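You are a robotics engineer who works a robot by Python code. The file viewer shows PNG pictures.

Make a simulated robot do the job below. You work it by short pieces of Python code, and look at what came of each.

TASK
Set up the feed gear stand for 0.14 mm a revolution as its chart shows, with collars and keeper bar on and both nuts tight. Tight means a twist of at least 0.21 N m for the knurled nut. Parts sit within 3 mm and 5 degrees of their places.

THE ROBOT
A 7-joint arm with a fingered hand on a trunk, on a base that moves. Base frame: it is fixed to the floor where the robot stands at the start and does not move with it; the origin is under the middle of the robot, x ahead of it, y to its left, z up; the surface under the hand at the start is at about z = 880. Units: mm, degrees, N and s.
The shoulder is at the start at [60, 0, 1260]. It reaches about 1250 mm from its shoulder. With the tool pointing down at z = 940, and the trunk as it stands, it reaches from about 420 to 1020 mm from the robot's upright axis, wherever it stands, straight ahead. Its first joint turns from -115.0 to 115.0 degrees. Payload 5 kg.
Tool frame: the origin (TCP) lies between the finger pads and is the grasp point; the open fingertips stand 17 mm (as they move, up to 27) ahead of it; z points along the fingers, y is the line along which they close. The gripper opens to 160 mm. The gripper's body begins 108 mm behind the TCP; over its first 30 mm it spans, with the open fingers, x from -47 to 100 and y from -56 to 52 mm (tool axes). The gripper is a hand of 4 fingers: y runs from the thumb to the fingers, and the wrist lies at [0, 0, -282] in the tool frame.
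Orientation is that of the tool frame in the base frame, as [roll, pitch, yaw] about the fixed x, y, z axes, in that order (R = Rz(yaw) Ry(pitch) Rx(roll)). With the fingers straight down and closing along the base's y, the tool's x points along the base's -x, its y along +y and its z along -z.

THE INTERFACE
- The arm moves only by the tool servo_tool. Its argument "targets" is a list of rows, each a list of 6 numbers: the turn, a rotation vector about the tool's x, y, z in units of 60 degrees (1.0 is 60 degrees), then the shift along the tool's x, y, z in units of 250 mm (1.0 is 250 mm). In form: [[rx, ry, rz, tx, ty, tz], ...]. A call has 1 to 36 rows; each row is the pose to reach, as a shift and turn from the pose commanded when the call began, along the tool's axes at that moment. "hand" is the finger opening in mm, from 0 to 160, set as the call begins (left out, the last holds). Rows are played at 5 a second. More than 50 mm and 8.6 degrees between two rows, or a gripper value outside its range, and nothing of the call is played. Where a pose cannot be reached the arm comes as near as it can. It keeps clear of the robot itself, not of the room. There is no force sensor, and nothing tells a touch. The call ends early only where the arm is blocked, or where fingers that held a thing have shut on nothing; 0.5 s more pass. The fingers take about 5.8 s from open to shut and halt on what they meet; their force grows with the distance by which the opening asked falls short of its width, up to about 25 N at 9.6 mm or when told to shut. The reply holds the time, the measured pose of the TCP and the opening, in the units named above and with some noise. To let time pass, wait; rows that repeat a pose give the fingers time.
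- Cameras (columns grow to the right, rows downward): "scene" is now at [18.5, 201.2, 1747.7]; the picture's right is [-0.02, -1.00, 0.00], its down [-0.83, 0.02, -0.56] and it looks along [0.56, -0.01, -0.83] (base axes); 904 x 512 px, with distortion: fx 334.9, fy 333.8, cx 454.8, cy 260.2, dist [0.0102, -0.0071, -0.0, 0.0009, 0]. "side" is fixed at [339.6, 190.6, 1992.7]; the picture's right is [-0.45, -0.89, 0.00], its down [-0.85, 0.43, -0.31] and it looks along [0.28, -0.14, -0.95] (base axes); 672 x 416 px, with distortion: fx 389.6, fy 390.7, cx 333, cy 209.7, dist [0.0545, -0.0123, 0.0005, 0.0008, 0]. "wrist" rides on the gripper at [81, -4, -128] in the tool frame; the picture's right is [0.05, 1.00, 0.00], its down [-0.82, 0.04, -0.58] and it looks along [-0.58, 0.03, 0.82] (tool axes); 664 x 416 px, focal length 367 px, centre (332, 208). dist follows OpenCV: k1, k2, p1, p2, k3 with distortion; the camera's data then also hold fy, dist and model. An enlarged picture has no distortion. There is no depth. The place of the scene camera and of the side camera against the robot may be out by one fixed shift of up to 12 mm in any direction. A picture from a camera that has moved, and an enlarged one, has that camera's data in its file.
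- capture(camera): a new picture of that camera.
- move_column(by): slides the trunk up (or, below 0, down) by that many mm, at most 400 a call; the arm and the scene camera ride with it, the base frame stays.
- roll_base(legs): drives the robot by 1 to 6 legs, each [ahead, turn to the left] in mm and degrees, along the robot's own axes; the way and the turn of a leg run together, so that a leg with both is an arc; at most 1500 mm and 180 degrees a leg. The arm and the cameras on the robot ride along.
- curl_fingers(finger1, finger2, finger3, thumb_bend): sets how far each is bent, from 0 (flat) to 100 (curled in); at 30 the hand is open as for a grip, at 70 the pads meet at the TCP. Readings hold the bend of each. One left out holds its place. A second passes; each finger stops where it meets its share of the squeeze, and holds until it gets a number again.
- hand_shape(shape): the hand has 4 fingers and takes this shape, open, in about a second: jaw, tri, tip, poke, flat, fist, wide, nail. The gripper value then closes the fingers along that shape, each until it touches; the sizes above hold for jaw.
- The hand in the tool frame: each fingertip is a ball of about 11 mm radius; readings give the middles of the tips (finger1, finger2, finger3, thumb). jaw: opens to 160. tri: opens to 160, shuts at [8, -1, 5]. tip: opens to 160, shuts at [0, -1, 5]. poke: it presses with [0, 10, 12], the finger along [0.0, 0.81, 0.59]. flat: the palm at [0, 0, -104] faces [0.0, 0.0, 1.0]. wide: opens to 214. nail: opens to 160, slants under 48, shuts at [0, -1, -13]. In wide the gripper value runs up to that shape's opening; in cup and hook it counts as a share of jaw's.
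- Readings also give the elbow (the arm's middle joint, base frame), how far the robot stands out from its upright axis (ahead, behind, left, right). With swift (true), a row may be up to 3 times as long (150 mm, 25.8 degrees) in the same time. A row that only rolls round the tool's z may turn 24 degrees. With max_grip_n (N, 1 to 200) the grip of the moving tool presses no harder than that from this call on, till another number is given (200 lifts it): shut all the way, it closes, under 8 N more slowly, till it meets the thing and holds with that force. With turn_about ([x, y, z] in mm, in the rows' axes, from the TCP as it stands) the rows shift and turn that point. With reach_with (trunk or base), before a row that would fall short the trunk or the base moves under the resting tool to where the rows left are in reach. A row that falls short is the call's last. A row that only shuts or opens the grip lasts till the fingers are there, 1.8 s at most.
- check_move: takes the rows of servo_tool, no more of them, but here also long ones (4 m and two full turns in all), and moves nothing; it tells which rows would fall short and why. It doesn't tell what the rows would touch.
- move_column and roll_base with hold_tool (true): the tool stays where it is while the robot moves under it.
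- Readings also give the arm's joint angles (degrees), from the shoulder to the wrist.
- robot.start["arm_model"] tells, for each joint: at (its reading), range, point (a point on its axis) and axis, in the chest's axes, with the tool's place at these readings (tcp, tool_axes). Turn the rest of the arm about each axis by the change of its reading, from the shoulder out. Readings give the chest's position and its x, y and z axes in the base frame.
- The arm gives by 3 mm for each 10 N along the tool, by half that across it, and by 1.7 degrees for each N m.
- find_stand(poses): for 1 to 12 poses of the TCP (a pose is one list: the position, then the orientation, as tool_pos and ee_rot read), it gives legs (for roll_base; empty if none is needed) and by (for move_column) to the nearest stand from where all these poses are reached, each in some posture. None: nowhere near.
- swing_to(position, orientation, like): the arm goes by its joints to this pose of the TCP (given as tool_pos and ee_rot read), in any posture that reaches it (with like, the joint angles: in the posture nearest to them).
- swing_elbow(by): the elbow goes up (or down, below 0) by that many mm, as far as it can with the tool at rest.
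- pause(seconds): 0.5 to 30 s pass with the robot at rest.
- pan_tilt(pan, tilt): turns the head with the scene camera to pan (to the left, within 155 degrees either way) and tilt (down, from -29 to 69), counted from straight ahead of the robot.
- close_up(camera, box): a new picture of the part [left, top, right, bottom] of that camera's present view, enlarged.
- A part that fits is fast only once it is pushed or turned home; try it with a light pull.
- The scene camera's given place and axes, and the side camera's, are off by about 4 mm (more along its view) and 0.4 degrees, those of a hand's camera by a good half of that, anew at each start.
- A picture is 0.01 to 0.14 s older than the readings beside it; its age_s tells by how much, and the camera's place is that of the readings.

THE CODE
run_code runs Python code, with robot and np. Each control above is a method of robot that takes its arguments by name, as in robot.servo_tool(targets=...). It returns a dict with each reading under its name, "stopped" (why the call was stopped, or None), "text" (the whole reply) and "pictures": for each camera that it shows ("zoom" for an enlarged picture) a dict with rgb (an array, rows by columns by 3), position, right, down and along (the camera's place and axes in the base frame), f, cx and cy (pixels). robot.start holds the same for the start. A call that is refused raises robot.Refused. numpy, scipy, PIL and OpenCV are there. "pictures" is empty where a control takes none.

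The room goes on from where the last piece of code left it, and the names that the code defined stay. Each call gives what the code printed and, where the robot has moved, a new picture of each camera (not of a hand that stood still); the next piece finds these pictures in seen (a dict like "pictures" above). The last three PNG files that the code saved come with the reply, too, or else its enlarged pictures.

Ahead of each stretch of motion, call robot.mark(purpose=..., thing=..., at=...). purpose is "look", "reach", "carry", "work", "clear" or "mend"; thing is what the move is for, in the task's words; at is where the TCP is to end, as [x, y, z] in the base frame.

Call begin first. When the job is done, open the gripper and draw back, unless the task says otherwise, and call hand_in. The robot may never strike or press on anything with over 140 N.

Request:
begin()

```text
The code runs in /workdir/runs/start0.
time: 0.0
tool_pos: [688.9, -229.1, 1192.5]
ee_rot: [-179.9, 0.0, 180.0]
finger_gap: 160.2
shape: jaw
bend: [30.0, 30.0, 30.0, 30.0]
fingertips: [[29.8, 89.8, 6.4], [0.0, 89.5, 6.7], [-30.0, 90.1, 7.6], [0.2, -92.1, 3.9]]
joint angles: [27.8, 26.5, 10.5, 96.8, -5.5, 57.2, -105.4]
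elbow: [294.2, -114.7, 1688.3]
trunk travel left (down, up): [-615.0, 375.0]
robot x, y, heading: [-1.3, -1.9, -0.0]
stands out: [750.0, 310.0, 350.0, 350.0]
chest position: [0.9, -0.0, 1259.5]
chest axes: [[1.0, 0.0, -0.0001], [0.0, 1.0, 0.0], [0.0001, 0.0, 1.0]]
head pan, tilt: [-1.4, 56.1]
at 0 s; pictures: scene, wrist, side
```

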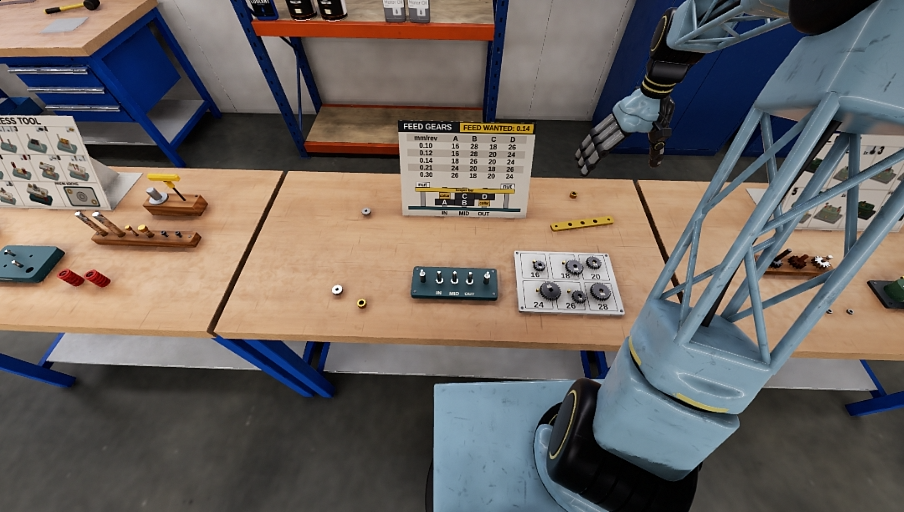

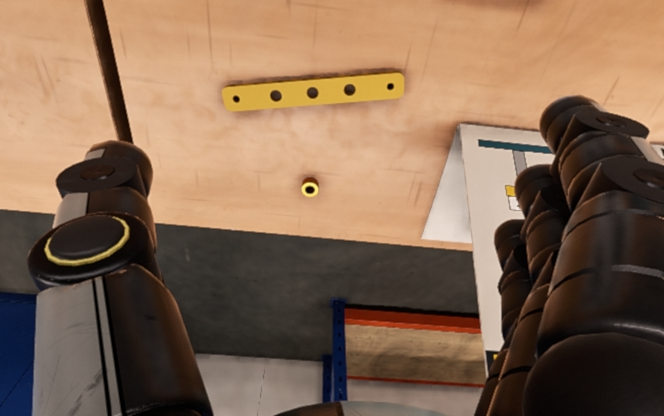

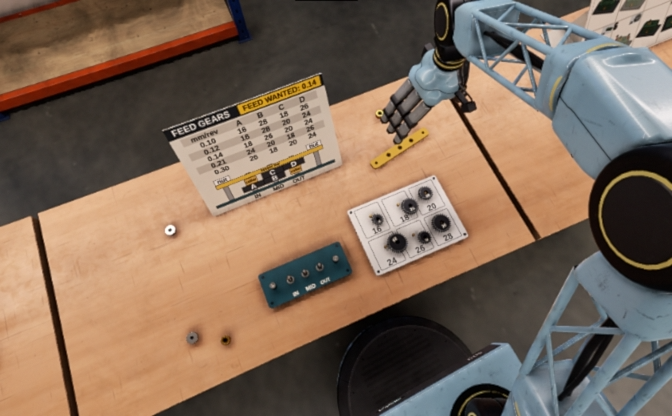

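```python
from PIL import Image
import cv2, json
print(robot.start.keys())
print(robot.start['arm_model'])
for k,v in robot.start['pictures'].items():
    print(k,{a:b for a,b in v.items() if a!='rgb'})
def cu(cam,box,name):
    r=robot.close_up(camera=cam,box=box)
    p=r['pictures']['zoom']
    Image.fromarray(p['rgb']).save(name)
    print(p['rgb'].shape,{a:b for a,b in p.items() if a!='rgb'})
    return p
z1=cu('scene',[390,112,545,225],'a.png')
z2=cu('scene',[505,243,635,323],'b.png')
z3=cu('scene',[400,250,510,315],'c.png')
```

```text
dict_keys(['stopped', 'text', 'time', 'tool_pos', 'ee_rot', 'finger_gap', 'shape', 'bend', 'fingertips', 'joint angles', 'elbow', 'trunk travel left (down, up)', 'robot x, y, heading', 'stands out', 'chest position', 'chest axes', 'head pan, tilt', 'pictures', 'arm_model'])
{'at': [27.81, 26.45, 10.48, 96.83, -5.52, 57.22, -105.41], 'range': [[-112.0, 112.0], [-18.0, 155.0], [-147.0, 147.0], [2.0, 147.0], [-164.0, 164.0], [-115.0, 115.0], [-172.0, 172.0]], 'point': [[59.9, 0.0, -99.9], [59.9, 0.0, 0.1], [118.9, -31.1, 134.2], [293.9, -114.5, 428.1], [434.7, -157.6, 384.4], [688.7, -227.6, 214.8], [688.7, -227.6, 144.8]], 'axis': [[0.0001, 0.0, -1.0], [0.4665, 0.8845, 0.0], [0.3939, -0.2078, 0.8953], [0.3147, 0.9457, 0.0811], [0.8106, -0.2233, -0.5413], [0.2657, 0.9641, 0.0001], [0.0002, 0.0001, -1.0]], 'slides': [False, False, False, False, False, False, False], 'tcp': [688.8, -227.6, -66.9], 'tool_axes': [[-1.0, 0.0, -0.0002], [0.0, 1.0, 0.0001], [0.0002, 0.0001, -1.0]]}
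scene {'position': array([  18.5,  201.2, 1747.7]), 'right': array([-0.0244, -0.9997,  0.    ]), 'down': array([-0.8295,  0.0203, -0.5581]), 'along': array([ 0.5579, -0.0136, -0.8298]), 'f': 334.9, 'cx': 454.8, 'cy': 260.2, 'fy': 333.8, 'dist': array([ 0.0102, -0.0071, -0.    ,  0.0009,  0.    ]), 'model': 'radial', 'age_s': 0.021}
wrist {'position': array([ 607.1, -232.3, 1320.3]), 'right': array([-5.260e-02,  9.987e-01, -3.000e-04]), 'down': array([0.815 , 0.0431, 0.5779]), 'along': array([ 0.5771,  0.0302, -0.8161]), 'f': 367.1, 'cx': 332.0, 'cy': 208.0, 'age_s': 0.043}
side {'position': array([ 339.6,  190.6, 1992.7]), 'right': array([-0.4536, -0.8912,  0.    ]), 'down': array([-0.8475,  0.4314, -0.3094]), 'along': array([ 0.2758, -0.1404, -0.9509]), 'f': 389.6, 'cx': 333.0, 'cy': 209.7, 'fy': 390.7, 'dist': array([ 0.0545, -0.0123,  0.0005,  0.0008,  0.    ]), 'model': 'radial', 'age_s': 0.033}
(513, 904, 3) {'position': array([  18.5,  201.2, 1747.7]), 'right': array([-0.0244, -0.9997,  0.    ]), 'down': array([-0.8295,  0.0203, -0.5581]), 'along': array([ 0.5579, -0.0136, -0.8298]), 'f': 1517.7, 'cx': 394.8, 'cy': 672.5, 'age_s': 0.021}
(513, 904, 3) {'position': array([  18.5,  201.2, 1747.7]), 'right': array([-0.0244, -0.9997,  0.    ]), 'down': array([-0.8295,  0.0203, -0.5581]), 'along': array([ 0.5579, -0.0136, -0.8298]), 'f': 2140.0, 'cx': -281.7, 'cy': 110.4, 'age_s': 0.021}
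(513, 904, 3) {'position': array([  18.5,  201.2, 1747.7]), 'right': array([-0.0244, -0.9997,  0.    ]), 'down': array([-0.8295,  0.0203, -0.5581]), 'along': array([ 0.5579, -0.0136, -0.8298]), 'f': 2633.2, 'cx': 450.6, 'cy': 80.7, 'age_s': 0.021}
at 0 s; pictures: a.png, b.png, c.png
```

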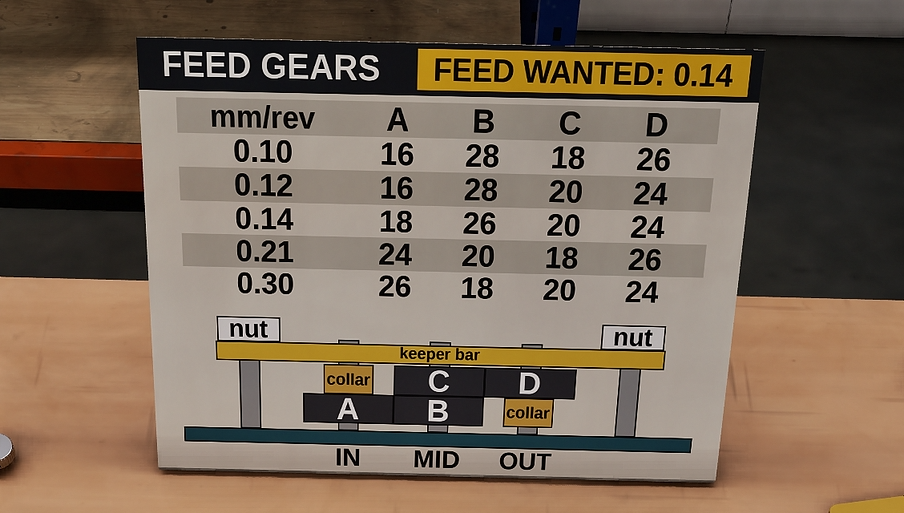

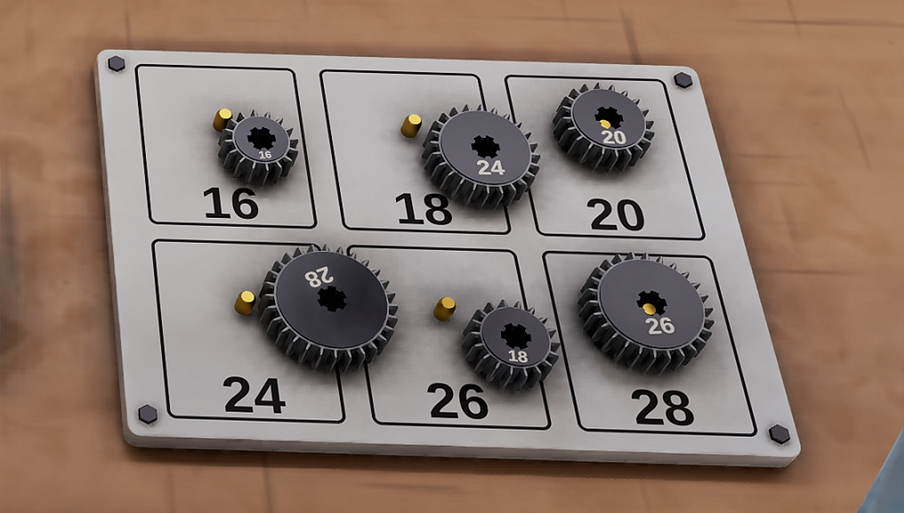

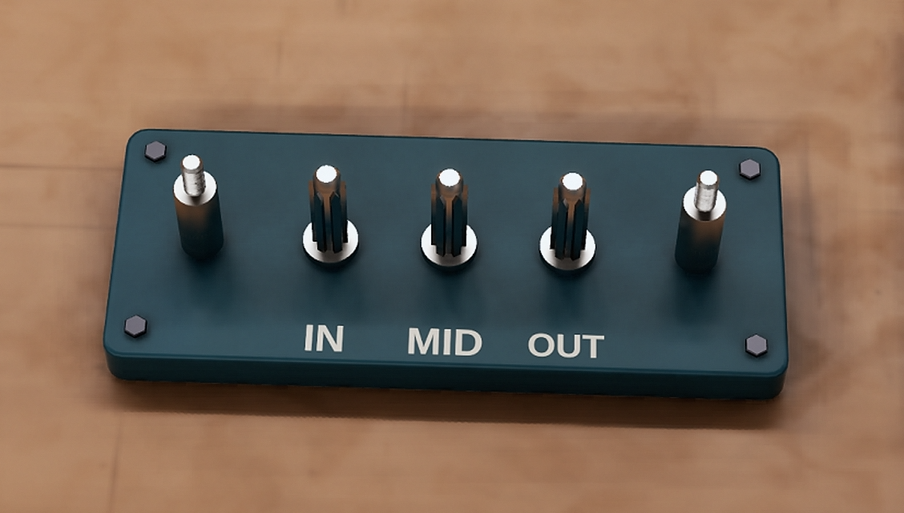

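```python
z4=cu('scene',[428,262,482,292],'a.png')
z5=cu('scene',[325,278,380,314],'b.png')
z6=cu('side',[255,235,360,312],'c.png')
```

```text
(513, 904, 3) {'position': array([  18.5,  201.2, 1747.7]), 'right': array([-0.0244, -0.9997,  0.    ]), 'down': array([-0.8295,  0.0203, -0.5581]), 'along': array([ 0.5579, -0.0136, -0.8298]), 'f': 5141.4, 'cx': 448.7, 'cy': -2.7, 'age_s': 0.021}
(513, 904, 3) {'position': array([  18.5,  201.2, 1747.7]), 'right': array([-0.0244, -0.9997,  0.    ]), 'down': array([-0.8295,  0.0203, -0.5581]), 'along': array([ 0.5579, -0.0136, -0.8298]), 'f': 4760.6, 'cx': 1906.3, 'cy': -254.1, 'age_s': 0.021}
(416, 672, 3) {'position': array([ 339.6,  190.6, 1992.7]), 'right': array([-0.4536, -0.8912,  0.    ]), 'down': array([-0.8475,  0.4314, -0.3094]), 'along': array([ 0.2758, -0.1404, -0.9509]), 'f': 2119.4, 'cx': 474.2, 'cy': -136.9, 'age_s': 0.033}
at 0 s; pictures: a.png, b.png, c.png
```

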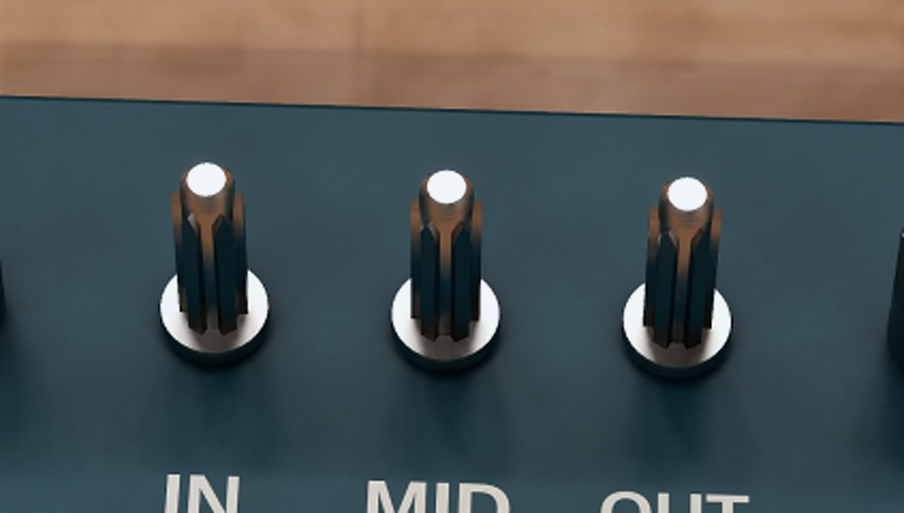

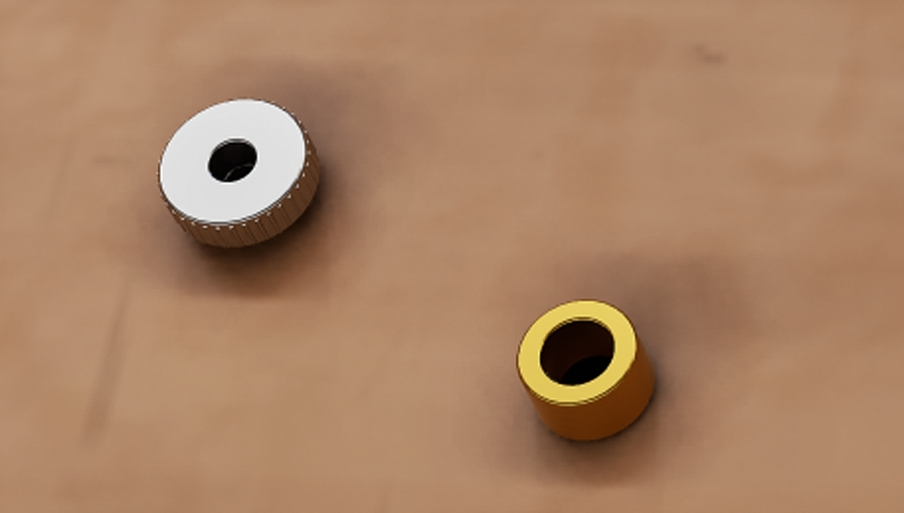

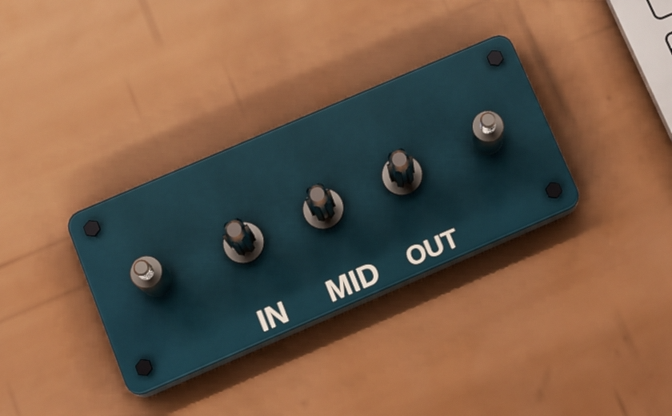

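```python
z7=cu('wrist',[200,50,420,210],'a.png')
z8=cu('scene',[540,183,625,237],'b.png')
z9=cu('side',[345,172,470,280],'c.png')
```

```text
(416, 664, 3) {'position': array([ 607.1, -232.3, 1320.3]), 'right': array([-5.260e-02,  9.987e-01, -3.000e-04]), 'down': array([0.815 , 0.0431, 0.5779]), 'along': array([ 0.5771,  0.0302, -0.8161]), 'f': 954.5, 'cx': 389.2, 'cy': 410.8, 'age_s': 0.043}
(513, 904, 3) {'position': array([  18.5,  201.2, 1747.7]), 'right': array([-0.0244, -0.9997,  0.    ]), 'down': array([-0.8295,  0.0203, -0.5581]), 'along': array([ 0.5579, -0.0136, -0.8298]), 'f': 3173.7, 'cx': -754.8, 'cy': 732.9, 'age_s': 0.021}
(416, 672, 3) {'position': array([ 339.6,  190.6, 1992.7]), 'right': array([-0.4536, -0.8912,  0.    ]), 'down': array([-0.8475,  0.4314, -0.3094]), 'along': array([ 0.2758, -0.1404, -0.9509]), 'f': 1506.7, 'cx': 49.8, 'cy': 145.3, 'age_s': 0.033}
at 0 s; pictures: a.png, b.png, c.png
```

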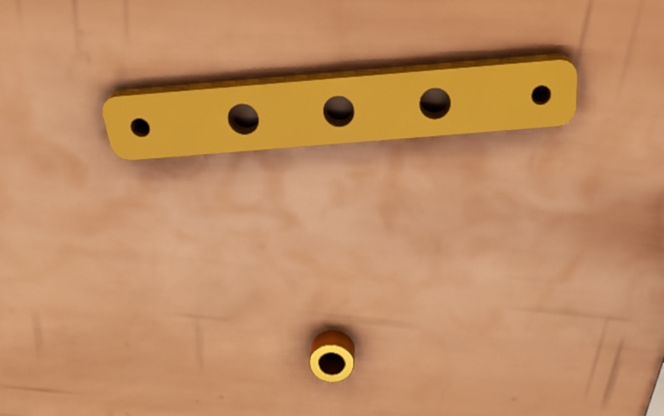

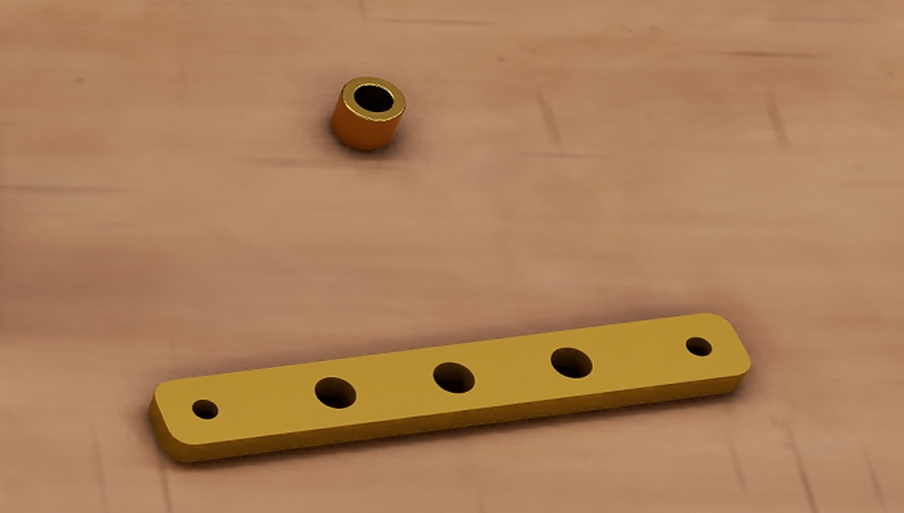

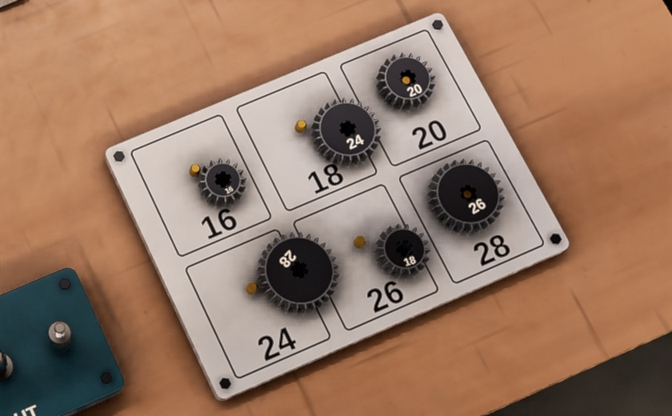

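```python
from scipy.spatial.transform import Rotation as Rot
from scipy.optimize import least_squares
np.set_printoptions(precision=2,suppress=True,linewidth=160)
def ray(p,u,v):
    d=np.array(p['along'])+np.array(p['right'])*(u-p['cx'])/p['f']+np.array(p['down'])*(v-p['cy'])/p.get('fy',p['f'])
    return np.array(p['position'],float),d/np.linalg.norm(d)
def onz(p,u,v,z):
    o,d=ray(p,u,v); return o+d*(z-o[2])/d[2]
def tri(*obs):
    A=np.zeros((3,3));b=np.zeros(3);rs=[]
    for p,u,v in obs:
        o,d=ray(p,u,v);M=np.eye(3)-np.outer(d,d);A+=M;b+=M@o;rs.append((o,M))
    X=np.linalg.solve(A,b)
    return X,[round(float(np.linalg.norm(M@(X-o))),2) for o,M in rs]
def proj(p,X):
    d=np.array(X,float)-p['position']
    z=d@p['along']
    return np.stack([p['cx']+p['f']*(d@p['right'])/z,p['cy']+p.get('fy',p['f'])*(d@p['down'])/z],-1)
pairs={'boltFL':((155.5,150.5),(92,228.5)),'boltFR':((749.5,168.5),(495.5,58.5)),'boltNL':((135,325.5),(143.5,367)),'boltNR':((756,344.5),(553,190)),
'postL':((191,162),(141,267.5)),'IN':((326.5,174),(236,230)),'MID':((449.5,177.5),(317.5,194.5)),'OUT':((572.5,181),(400,159.5)),'postR':((708,177),(488.5,119))}
for k,(a,b) in pairs.items(): print(k,*tri((z3,*a),(z6,*b)))
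pairs2={'tFL':((116.5,63),(119,156)),'tFR':((683,79.5),(437.5,24)),'tNL':((148,413),(225,383.5)),'tNR':((779.5,433),(555.5,239)),
'g16':((261,138),(223,179)),'g24':((485,146),(347.5,128)),'g20':((608,118),(408,77)),'g28':((332,298),(299,270)),'g18':((515,336),(404.5,249)),'g26':((651.5,302),(468.5,193))}
for k,(a,b) in pairs2.items(): print(k,*tri((z2,*a),(z9,*b)))
pairs3={'h1':((205,409),(541,95)),'h2':((335.5,392.5),(435,103)),'h3':((454,377.5),(338.5,111)),'h4':((571.5,362.5),(243.5,119)),'h5':((699,346.5),(140,127)),'col':((374,98),(331.5,363))}
for k,(a,b) in pairs3.items(): print(k,*tri((z8,*a),(z7,*b)))
z10=cu('side',[175,320,245,360],'a.png')
z11=cu('side',[140,210,200,250],'b.png')
z12=cu('scene',[340,197,395,228],'c.png')
```

```text
boltFL [574.73 299.67 875.54] [3.72, 3.72]
boltFR [559.77  68.61 876.96] [2.84, 2.84]
boltNL [497.86 304.73 873.99] [3.58, 3.58]
boltNR [483.24  73.25 875.38] [2.36, 2.36]
postL [534.55 280.34 930.2 ] [3.44, 3.44]
IN [530.81 230.75 925.92] [3.56, 3.56]
MID [528.51 186.12 925.38] [3.05, 3.05]
OUT [525.51 141.15 925.98] [2.98, 2.98]
postR [522.84  92.13 931.11] [2.85, 2.85]
tFL [633.57 -16.9  868.2 ] [2.8, 2.8]
tFR [ 615.76 -297.73  869.38] [2.2, 2.2]
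tNL [440.    -5.28 868.37] [1.83, 1.83]
tNR [ 421.76 -285.29  871.48] [1.02, 1.02]
g16 [576.95 -76.89 883.57] [2.51, 2.51]
g24 [ 569.14 -183.19  884.5 ] [2.17, 2.17]
g20 [ 584.34 -247.13  883.63] [2.34, 2.34]
g28 [488.12 -93.78 884.49] [1.69, 1.69]
g18 [ 465.98 -172.73  885.53] [1.64, 1.64]
g26 [ 481.54 -238.97  886.18] [1.61, 1.61]
h1 [ 737.44 -156.61  875.48] [2.16, 2.16]
h2 [ 744.22 -205.07  874.64] [1.91, 1.91]
h3 [ 751.02 -249.81  873.21] [1.69, 1.69]
h4 [ 757.85 -294.59  871.84] [1.5, 1.5]
h5 [ 765.32 -344.05  870.04] [1.04, 1.04]
col [ 887.59 -250.37  877.51] [2.18, 2.18]
(416, 672, 3) {'position': array([ 339.6,  190.6, 1992.7]), 'right': array([-0.45, -0.89,  0.  ]), 'down': array([-0.85,  0.43, -0.31]), 'along': array([ 0.28, -0.14, -0.95]), 'f': 3793.7, 'cx': 1520.8, 'cy': -1043.4, 'age_s': 0.033}
(416, 672, 3) {'position': array([ 339.6,  190.6, 1992.7]), 'right': array([-0.45, -0.89,  0.  ]), 'down': array([-0.85,  0.43, -0.31]), 'along': array([ 0.28, -0.14, -0.95]), 'f': 4086.3, 'cx': 2030.3, 'cy': -2.6, 'age_s': 0.033}
(513, 904, 3) {'position': array([  18.5,  201.2, 1747.7]), 'right': array([-0.02, -1.  ,  0.  ]), 'down': array([-0.83,  0.02, -0.56]), 'along': array([ 0.56, -0.01, -0.83]), 'f': 5141.4, 'cx': 1791.9, 'cy': 991.1, 'age_s': 0.021}
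at 0 s; pictures: a.png, b.png, c.png
```

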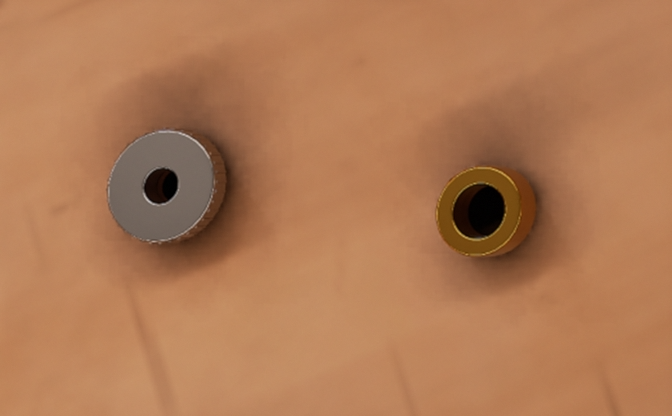

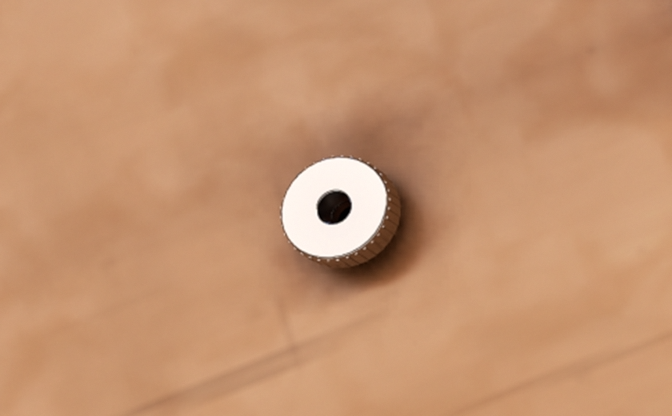

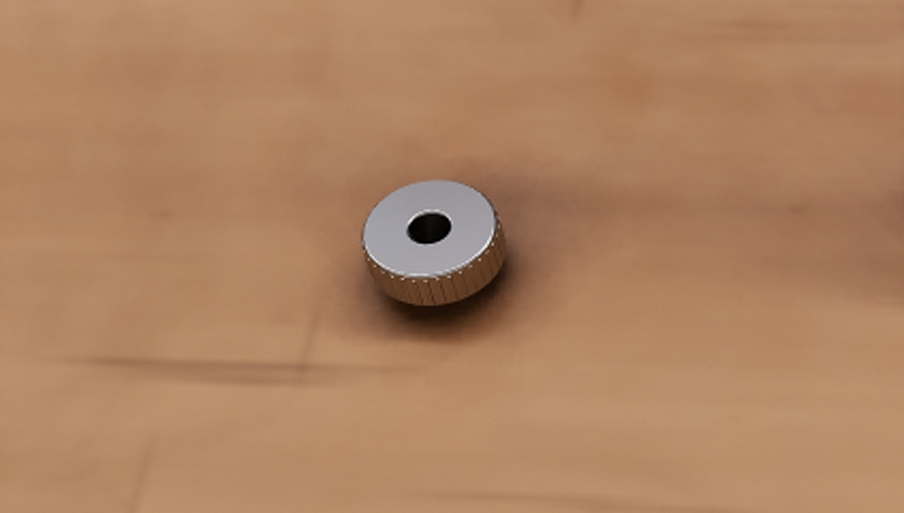

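```python
for i in range(5):
    r=robot.capture(camera='wrist')
    p=r['pictures']['wrist']
    print({k:v for k,v in r.items() if k not in('pictures','text')}, p['position'], list(p['along']), list(p['right']))
print(r['text'])
print('nut1',*tri((z5,232.5,160.5),(z10,160.5,186)))
print('col1',*tri((z5,577,352),(z10,478,211)))
print('nut2',*tri((z12,429,227.5),(z11,334,206.5)))
def wid(p,X,px): return px/p['f']*((np.array(X)-p['position'])@p['along'])
print('nut dia',wid(z12,[790,480,882],133),'bore',wid(z12,[790,480,882],44))
print('collar',wid(z8,[887,-250,880],64),wid(z8,[887,-250,880],40))
print('shaft tip',wid(z4,[528,186,926],39),'core',wid(z4,[528,186,920],55),'spl',wid(z4,[528,186,912],72),'flange',wid(z4,[528,186,880],108))
za=cu('scene',[560,283,620,312],'a.png')
zb=cu('scene',[556,250,612,281],'b.png')
zc=cu('side',[280,255,332,290],'c.png')
```

```text
{'stopped': None, 'taken': ''} [ 607.1 -232.3 1320.3] [np.float64(0.5771), np.float64(0.0302), np.float64(-0.8161)] [np.float64(-0.0526), np.float64(0.9987), np.float64(-0.0003)]
{'stopped': None, 'taken': ''} [ 607.1 -232.3 1320.3] [np.float64(0.5771), np.float64(0.0302), np.float64(-0.8161)] [np.float64(-0.0526), np.float64(0.9987), np.float64(-0.0003)]
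{'stopped': None, 'taken': ''} [ 607.1 -232.3 1320.3] [np.float64(0.5771), np.float64(0.0302), np.float64(-0.8161)] [np.float64(-0.0526), np.float64(0.9987), np.float64(-0.0003)]
{'stopped': None, 'taken': ''} [ 607.1 -232.3 1320.3] [np.float64(0.5771), np.float64(0.0302), np.float64(-0.8161)] [np.float64(-0.0526), np.float64(0.9987), np.float64(-0.0003)]
{'stopped': None, 'taken': ''} [ 607.1 -232.3 1320.3] [np.float64(0.5771), np.float64(0.0302), np.float64(-0.8161)] [np.float64(-0.0526), np.float64(0.9987), np.float64(-0.0003)]
taken
nut1 [514.33 536.95 866.88] [4.63, 4.63]
col1 [467.61 459.1  866.84] [4.17, 4.17]
nut2 [829.31 488.89 866.74] [5.11, 5.11]
nut dia 29.61900299334812 bore 9.798767907573813
collar 24.4144549012194 15.259034313262124
shaft tip 7.32987780954604 core 10.390267757809157 spl 13.694769004551292 flange 21.099937145524567
(513, 904, 3) {'position': array([  18.5,  201.2, 1747.7]), 'right': array([-0.02, -1.  ,  0.  ]), 'down': array([-0.83,  0.02, -0.56]), 'along': array([ 0.56, -0.01, -0.83]), 'f': 5076.6, 'cx': -1591.6, 'cy': -309.6, 'age_s': 0.021}
(513, 904, 3) {'position': array([  18.5,  201.2, 1747.7]), 'right': array([-0.02, -1.  ,  0.  ]), 'down': array([-0.83,  0.02, -0.56]), 'along': array([ 0.56, -0.01, -0.83]), 'f': 5141.4, 'cx': -1526.6, 'cy': 174.3, 'age_s': 0.021}
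(416, 672, 3) {'position': array([ 339.6,  190.6, 1992.7]), 'right': array([-0.45, -0.89,  0.  ]), 'down': array([-0.85,  0.43, -0.31]), 'along': array([ 0.28, -0.14, -0.95]), 'f': 4654.1, 'cx': 658.1, 'cy': -538.3, 'age_s': 0.033}
at 0 s; pictures: a.png, b.png, c.png
```

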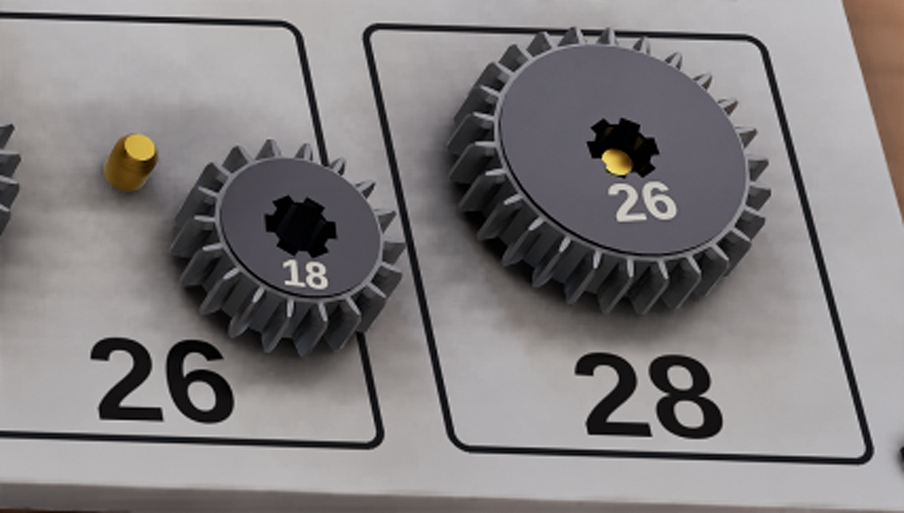

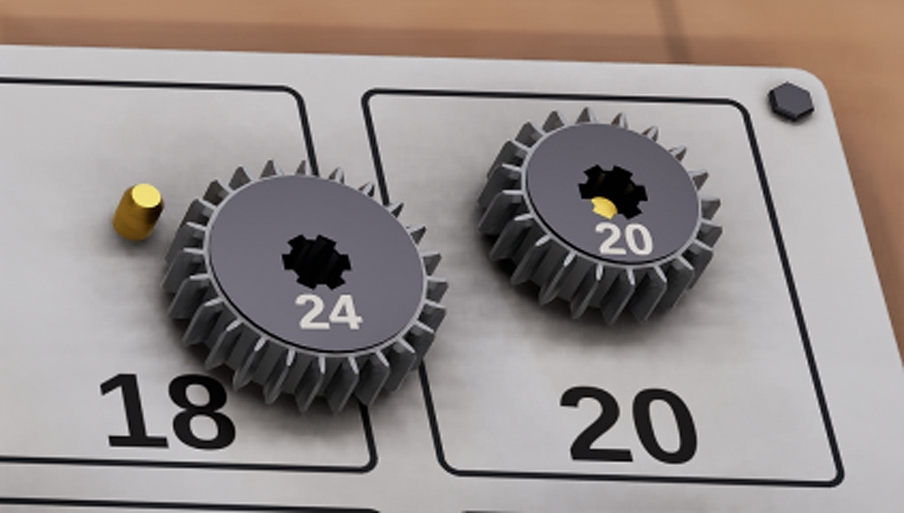

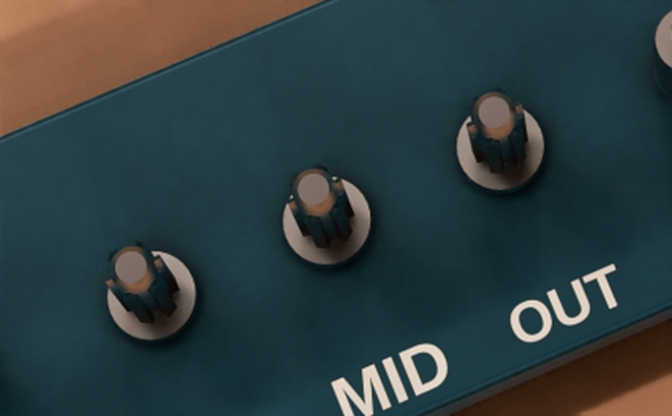

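```python
def Rd(yaw): return Rot.from_euler('xyz',[180,0,yaw],degrees=True)
S={'P':np.array([688.5,-228.6,1192.4]),'R':Rd(180)}
from scipy.spatial.transform import Slerp
def torows(poses):
    P0,R0=S['P'],S['R']
    return [list(map(float,np.r_[(R0.inv()*R).as_rotvec(degrees=True)/60,R0.inv().apply(P-P0)/250])) for P,R in poses]
LOG=[]
def show(r):
    print('t',r.get('time'),'pos',r.get('tool_pos'),'rot',r.get('ee_rot'),'gap',r.get('finger_gap'),'stopped',r.get('stopped'))
    print('  tips',np.array(r.get('fingertips')).tolist(),'j',r.get('joint angles'))
def play(poses,**kw):
    r=robot.servo_tool(targets=torows(poses),**kw)
    S['P'],S['R']=np.array(poses[-1][0],float),poses[-1][1]
    S['r']=r
    LOG.append((S['P'].copy(),S['R'],{k:v for k,v in r.items() if k!='pictures'}))
    print('cmd',S['P'],S['R'].as_euler('xyz',degrees=True)); show(r)
    if r['stopped']: print(r['text'])
    return r
def path(pts,R1=None,v=42,w=7.5,blend=40,vend=6,vstart=10,acc=14,rspan=(0,1)):
    # rounded polyline from the commanded pose, eased in and out
    pts=[S['P']]+[np.array(p,float) for p in pts]
    R1=S['R'] if R1 is None else R1
    D=[pts[0]]
    for i in range(1,len(pts)-1):
        a,b,c=pts[i-1],pts[i],pts[i+1]
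        la,lc=np.linalg.norm(a-b),np.linalg.norm(c-b)
        p=b+(a-b)/la*min(blend,la/2);q=b+(c-b)/lc*min(blend,lc/2)
        for t in np.linspace(0,1,20): D.append((1-t)**2*p+2*t*(1-t)*b+t*t*q)
    D.append(pts[-1]);D=np.array(D)
    s=np.r_[0,np.cumsum(np.linalg.norm(np.diff(D,axis=0),axis=1))];L=max(s[-1],1e-6)
    ang=np.degrees((S['R'].inv()*R1).magnitude())
    g=np.linspace(0,L,2001)
    vv=np.minimum(v,np.minimum(np.sqrt(vstart**2+2*acc*g),np.sqrt(vend**2+2*acc*(L-g)*0.6)))
    if ang>1e-3:
        m=(g>=rspan[0]*L)&(g<=rspan[1]*L)
        vv[m]=np.minimum(vv[m],w/ang*L*(rspan[1]-rspan[0]))
    T=np.r_[0,np.cumsum(np.diff(g)/vv[1:])];n=max(1,int(np.ceil(T[-1])))
    ss=np.interp(np.linspace(0,T[-1],n+1)[1:],T,g)
    sl=Slerp([0,1],Rot.concatenate([S['R'],R1]))
    return [(np.array([np.interp(x,s,D[:,k]) for k in range(3)]),sl(float(np.clip((x/L-rspan[0])/(rspan[1]-rspan[0]),0,1)))) for x in ss]
print('chart',onz(z1,160,470,878),onz(z1,716,483,878))
w0=robot.start['pictures']['wrist']
print('chart edge by wrist',onz(w0,459,124,878),onz(w0,422,239,878))
print('collar',onz(z7,331.5,363,895))
ps=path([[877,-251,975]],Rd(100))
print(len(ps)); print(robot.check_move(targets=torows(ps))['text'])
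print(robot.find_stand(poses=[[877,-251,895,180,0,100],[466,-173,900,180,0,86],[820,480,895,180,0,86],[520,186,920,180,0,86],[510,530,895,180,0,86]])['text'])
```

```text
chart [792.65 360.5  878.  ] [769.43 -59.34 878.  ]
chart edge by wrist [780.77 -61.69 878.  ] [971.97 -71.67 878.  ]
collar [ 878.61 -248.57  895.  ]
13
every row is in reach
fingertips at the last pose, as now bent (base frame): [[961.0, -205.0, 968.0], [966.0, -234.0, 968.0], [971.0, -264.0, 968.0], [787.0, -266.0, 971.0]]
legs: [[0.0, 45.0], [106.1, 0.0], [0.0, -45.0]]
by: 0.0
at 0 s; pictures: scene, wrist, side
```

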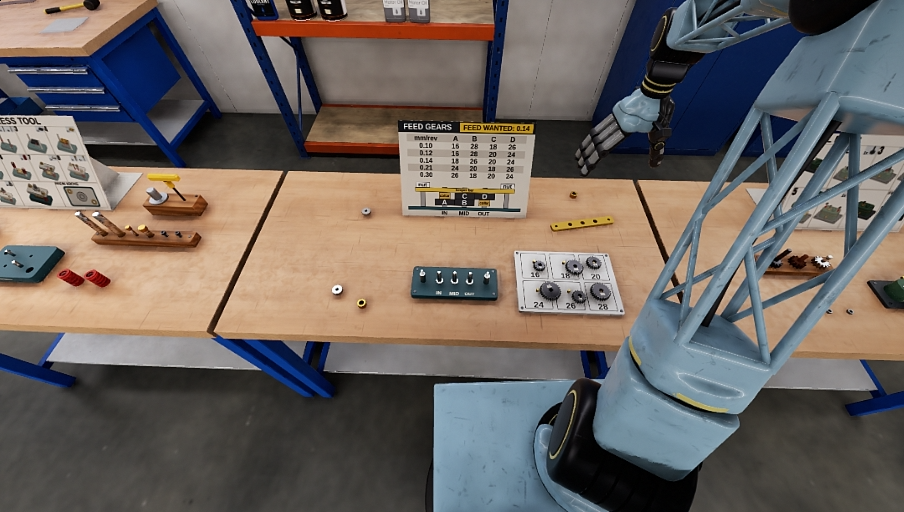

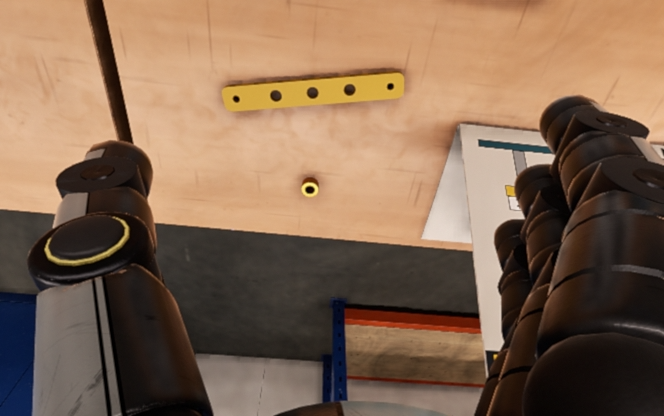

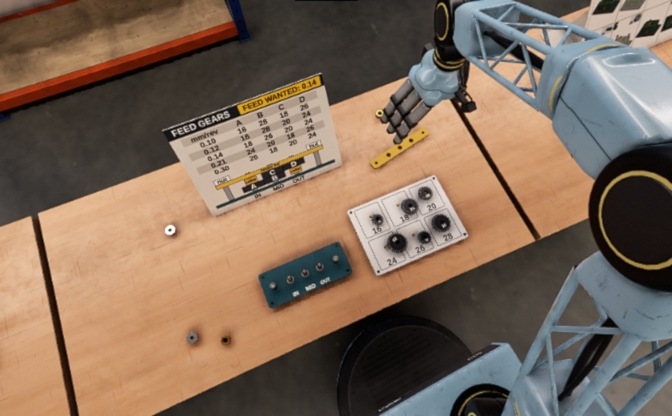

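```python
for P,y in [([878,-249,897],100),([466,-173,900],86),([820,480,897],86),([815,475,897],120),([520,186,920],86),([510,530,897],86),([462,452,897],86),([745,-248,897],98)]:
    print(P,y,robot.check_move(targets=torows([(np.array(P,float),Rd(y))]))['text'].split('fingertips')[0], robot.find_stand(poses=[P+[180,0,y]])['text'].replace('\n',' '))
```

```text
[878, -249, 897] 100 every row is in reach
 legs: [[0.0, -45.0], [106.1, 0.0], [0.0, 45.0]] by: 0.0
[466, -173, 900] 86 every row is in reach
 legs: [] by: 0.0
[820, 480, 897] 86 every row is in reach
 legs: [[0.0, 63.4], [167.7, 0.0], [0.0, -63.4]] by: 0.0
[815, 475, 897] 120 every row is in reach
 legs: [[0.0, 63.4], [167.7, 0.0], [0.0, -63.4]] by: 0.0
[520, 186, 920] 86 every row is in reach
 legs: [] by: 0.0
[510, 530, 897] 86 every row is in reach
 legs: [] by: 0.0
[462, 452, 897] 86 every row is in reach
 legs: [] by: 0.0
[745, -248, 897] 98 every row is in reach
 legs: [] by: 0.0
at 0 s; pictures: scene, wrist, side
```

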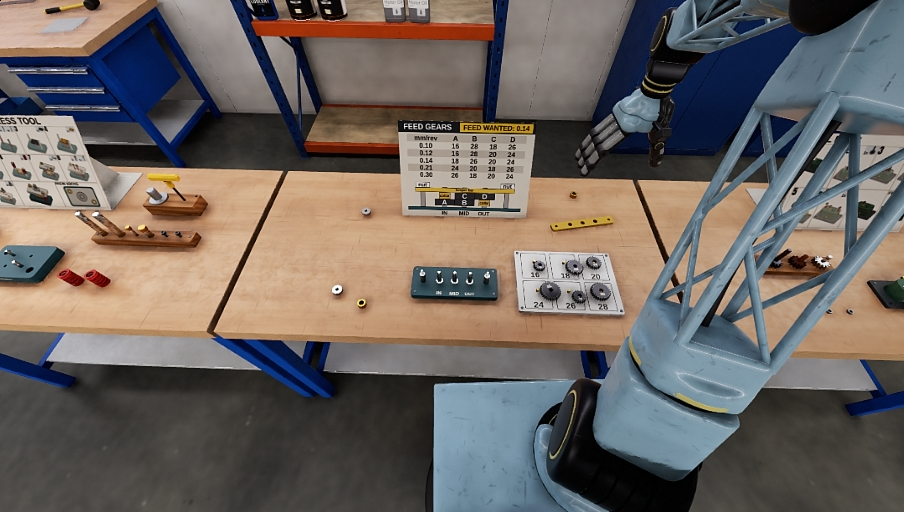

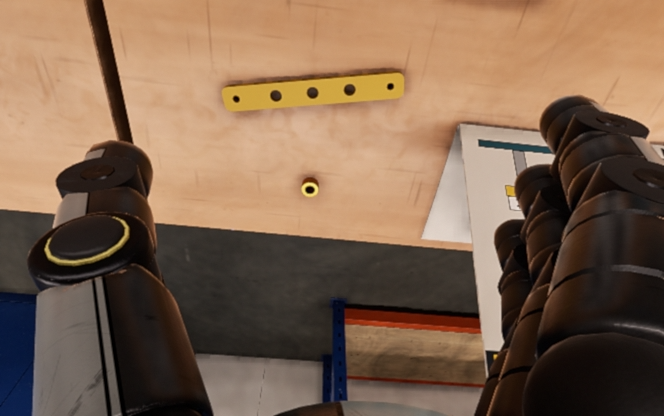

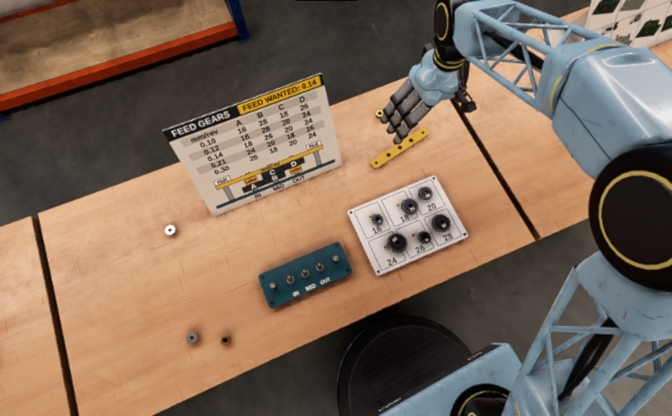

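```python
robot.mark(purpose='reach',thing='collar',at=[878,-249,898])
r=robot.hand_shape(shape='tip'); show(r)
r=play(path([[870,-250,1010],[878,-249,955]],Rd(100),v=28,w=5.5),hand=50)
print(r['text'])
for k,v in r['pictures'].items(): print(k,{a:np.array(b).tolist() for a,b in v.items() if a!='rgb'})
```

```text
t 0.9 pos [688.9, -229.1, 1192.5] rot [-179.9, 0.0, 180.0] gap 160.2 stopped None
  tips [[31.1, 123.4, -13.8], [0.0, 89.5, 6.7], [-30.1, 123.3, -14.1], [-0.7, -92.5, 3.8]] j [27.8, 26.5, 10.5, 96.8, -5.5, 57.2, -105.4]
cmd [ 878. -249.  955.] [180.   0. 100.]
t 4.6 pos [879.9, -248.7, 955.4] rot [179.9, -0.2, 100.0] gap 49.8 stopped None
  tips [[30.0, 125.3, -14.4], [0.0, 34.5, 5.4], [-30.2, 125.0, -14.4], [-0.4, -37.2, 3.9]] j [13.2, 60.5, -7.1, 65.2, 7.8, 54.8, -31.4]
time: 4.6
tool_pos: [879.9, -248.7, 955.4]
ee_rot: [179.9, -0.2, 100.0]
finger_gap: 49.8
shape: tip
bend: [1.0, 58.0, 1.0, 57.0]
fingertips: [[30.0, 125.3, -14.4], [0.0, 34.5, 5.4], [-30.2, 125.0, -14.4], [-0.4, -37.2, 3.9]]
joint angles: [13.2, 60.5, -7.1, 65.2, 7.8, 54.8, -31.4]
elbow: [502.6, -105.0, 1466.9]
joints allow a turn about the tool's z of: [230.0, -170.0]
trunk travel left (down, up): [-615.0, 375.0]
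robot x, y, heading: [-1.3, -1.9, -0.0]
stands out: [1023.0, 310.0, 350.0, 350.0]
chest position: [1.0, -0.0, 1259.5]
chest axes: [[1.0, 0.0, -0.0002], [0.0, 1.0, 0.0], [0.0002, 0.0, 1.0]]
head pan, tilt: [-1.4, 56.1]
at 5 s; pictures: scene, wrist, side
```

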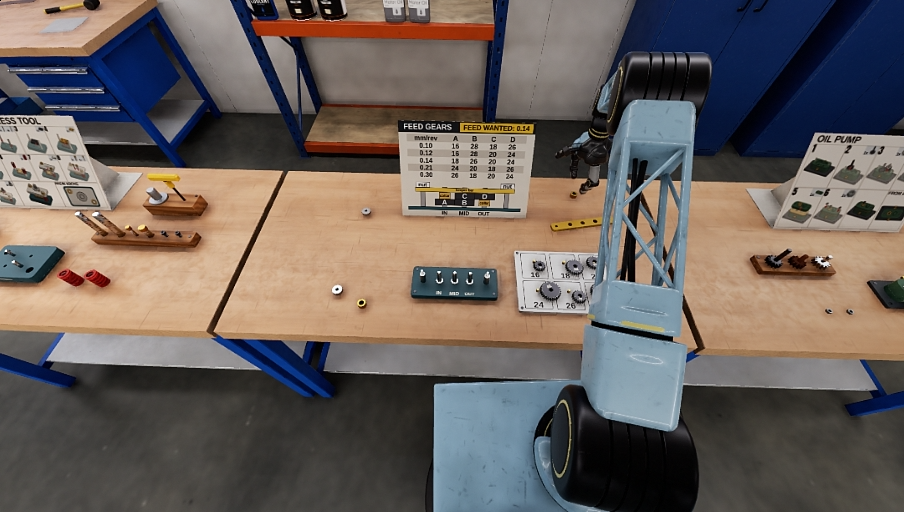

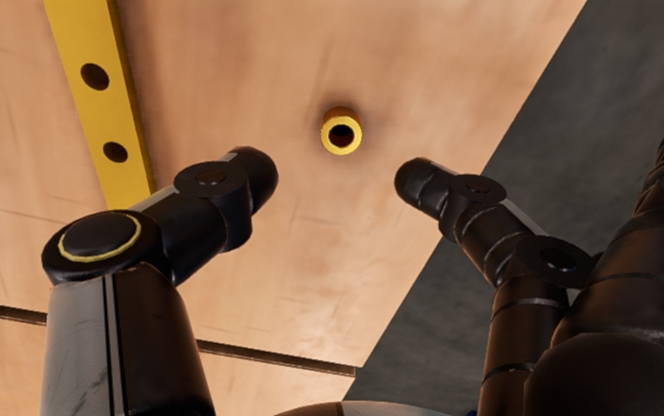

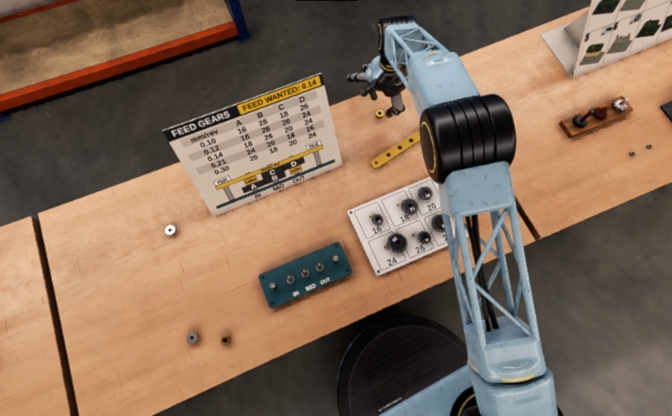

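```python
def cu(cam,box,name=None):
    r=robot.close_up(camera=cam,box=[int(round(b)) for b in box])
    p=r['pictures']['zoom']; p['cam']=cam; p['cmdP']=S['P'].copy(); p['cmdR']=S['R']
    if name: Image.fromarray(p['rgb']).save(name)
    return p
for z,c in [(z1,'scene'),(z2,'scene'),(z3,'scene'),(z4,'scene'),(z5,'scene'),(z6,'side'),(z7,'wrist'),(z8,'scene'),(z9,'side'),(z10,'side'),(z11,'side'),(z12,'scene'),(za,'scene'),(zb,'scene'),(zc,'side')]: z['cam']=c
w1=cu('wrist',[286,97,396,166],'a.png')
w2=cu('wrist',[10,50,210,175],'b.png')
w3=cu('wrist',[210,110,470,250],'c.png')
def camtool(p,P=None,R=None):
    P=p['cmdP'] if P is None else P; R=p['cmdR'] if R is None else R
    return R.inv().apply(p['position']-P), R.inv().apply(np.array([p['right'],p['down'],p['along']]))
with np.printoptions(precision=4):
    print(camtool(w1)); print(camtool(z7,np.array([688.5,-228.6,1192.4]),Rd(180)))
    print(w1['position'])
```

```text
(array([  81.2963,   -3.2321, -129.2   ]), array([[ 0.0534,  0.9985,  0.0002],
       [-0.8174,  0.0437, -0.5745],
       [-0.5736,  0.0306,  0.8185]]))
(array([  81.4,   -3.7, -127.9]), array([[ 0.0526,  0.9987,  0.0003],
       [-0.815 ,  0.0431, -0.5779],
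       [-0.5771,  0.0302,  0.8161]]))
[ 860.7 -169.5 1084.2]
at 5 s; pictures: a.png, b.png, c.png
```

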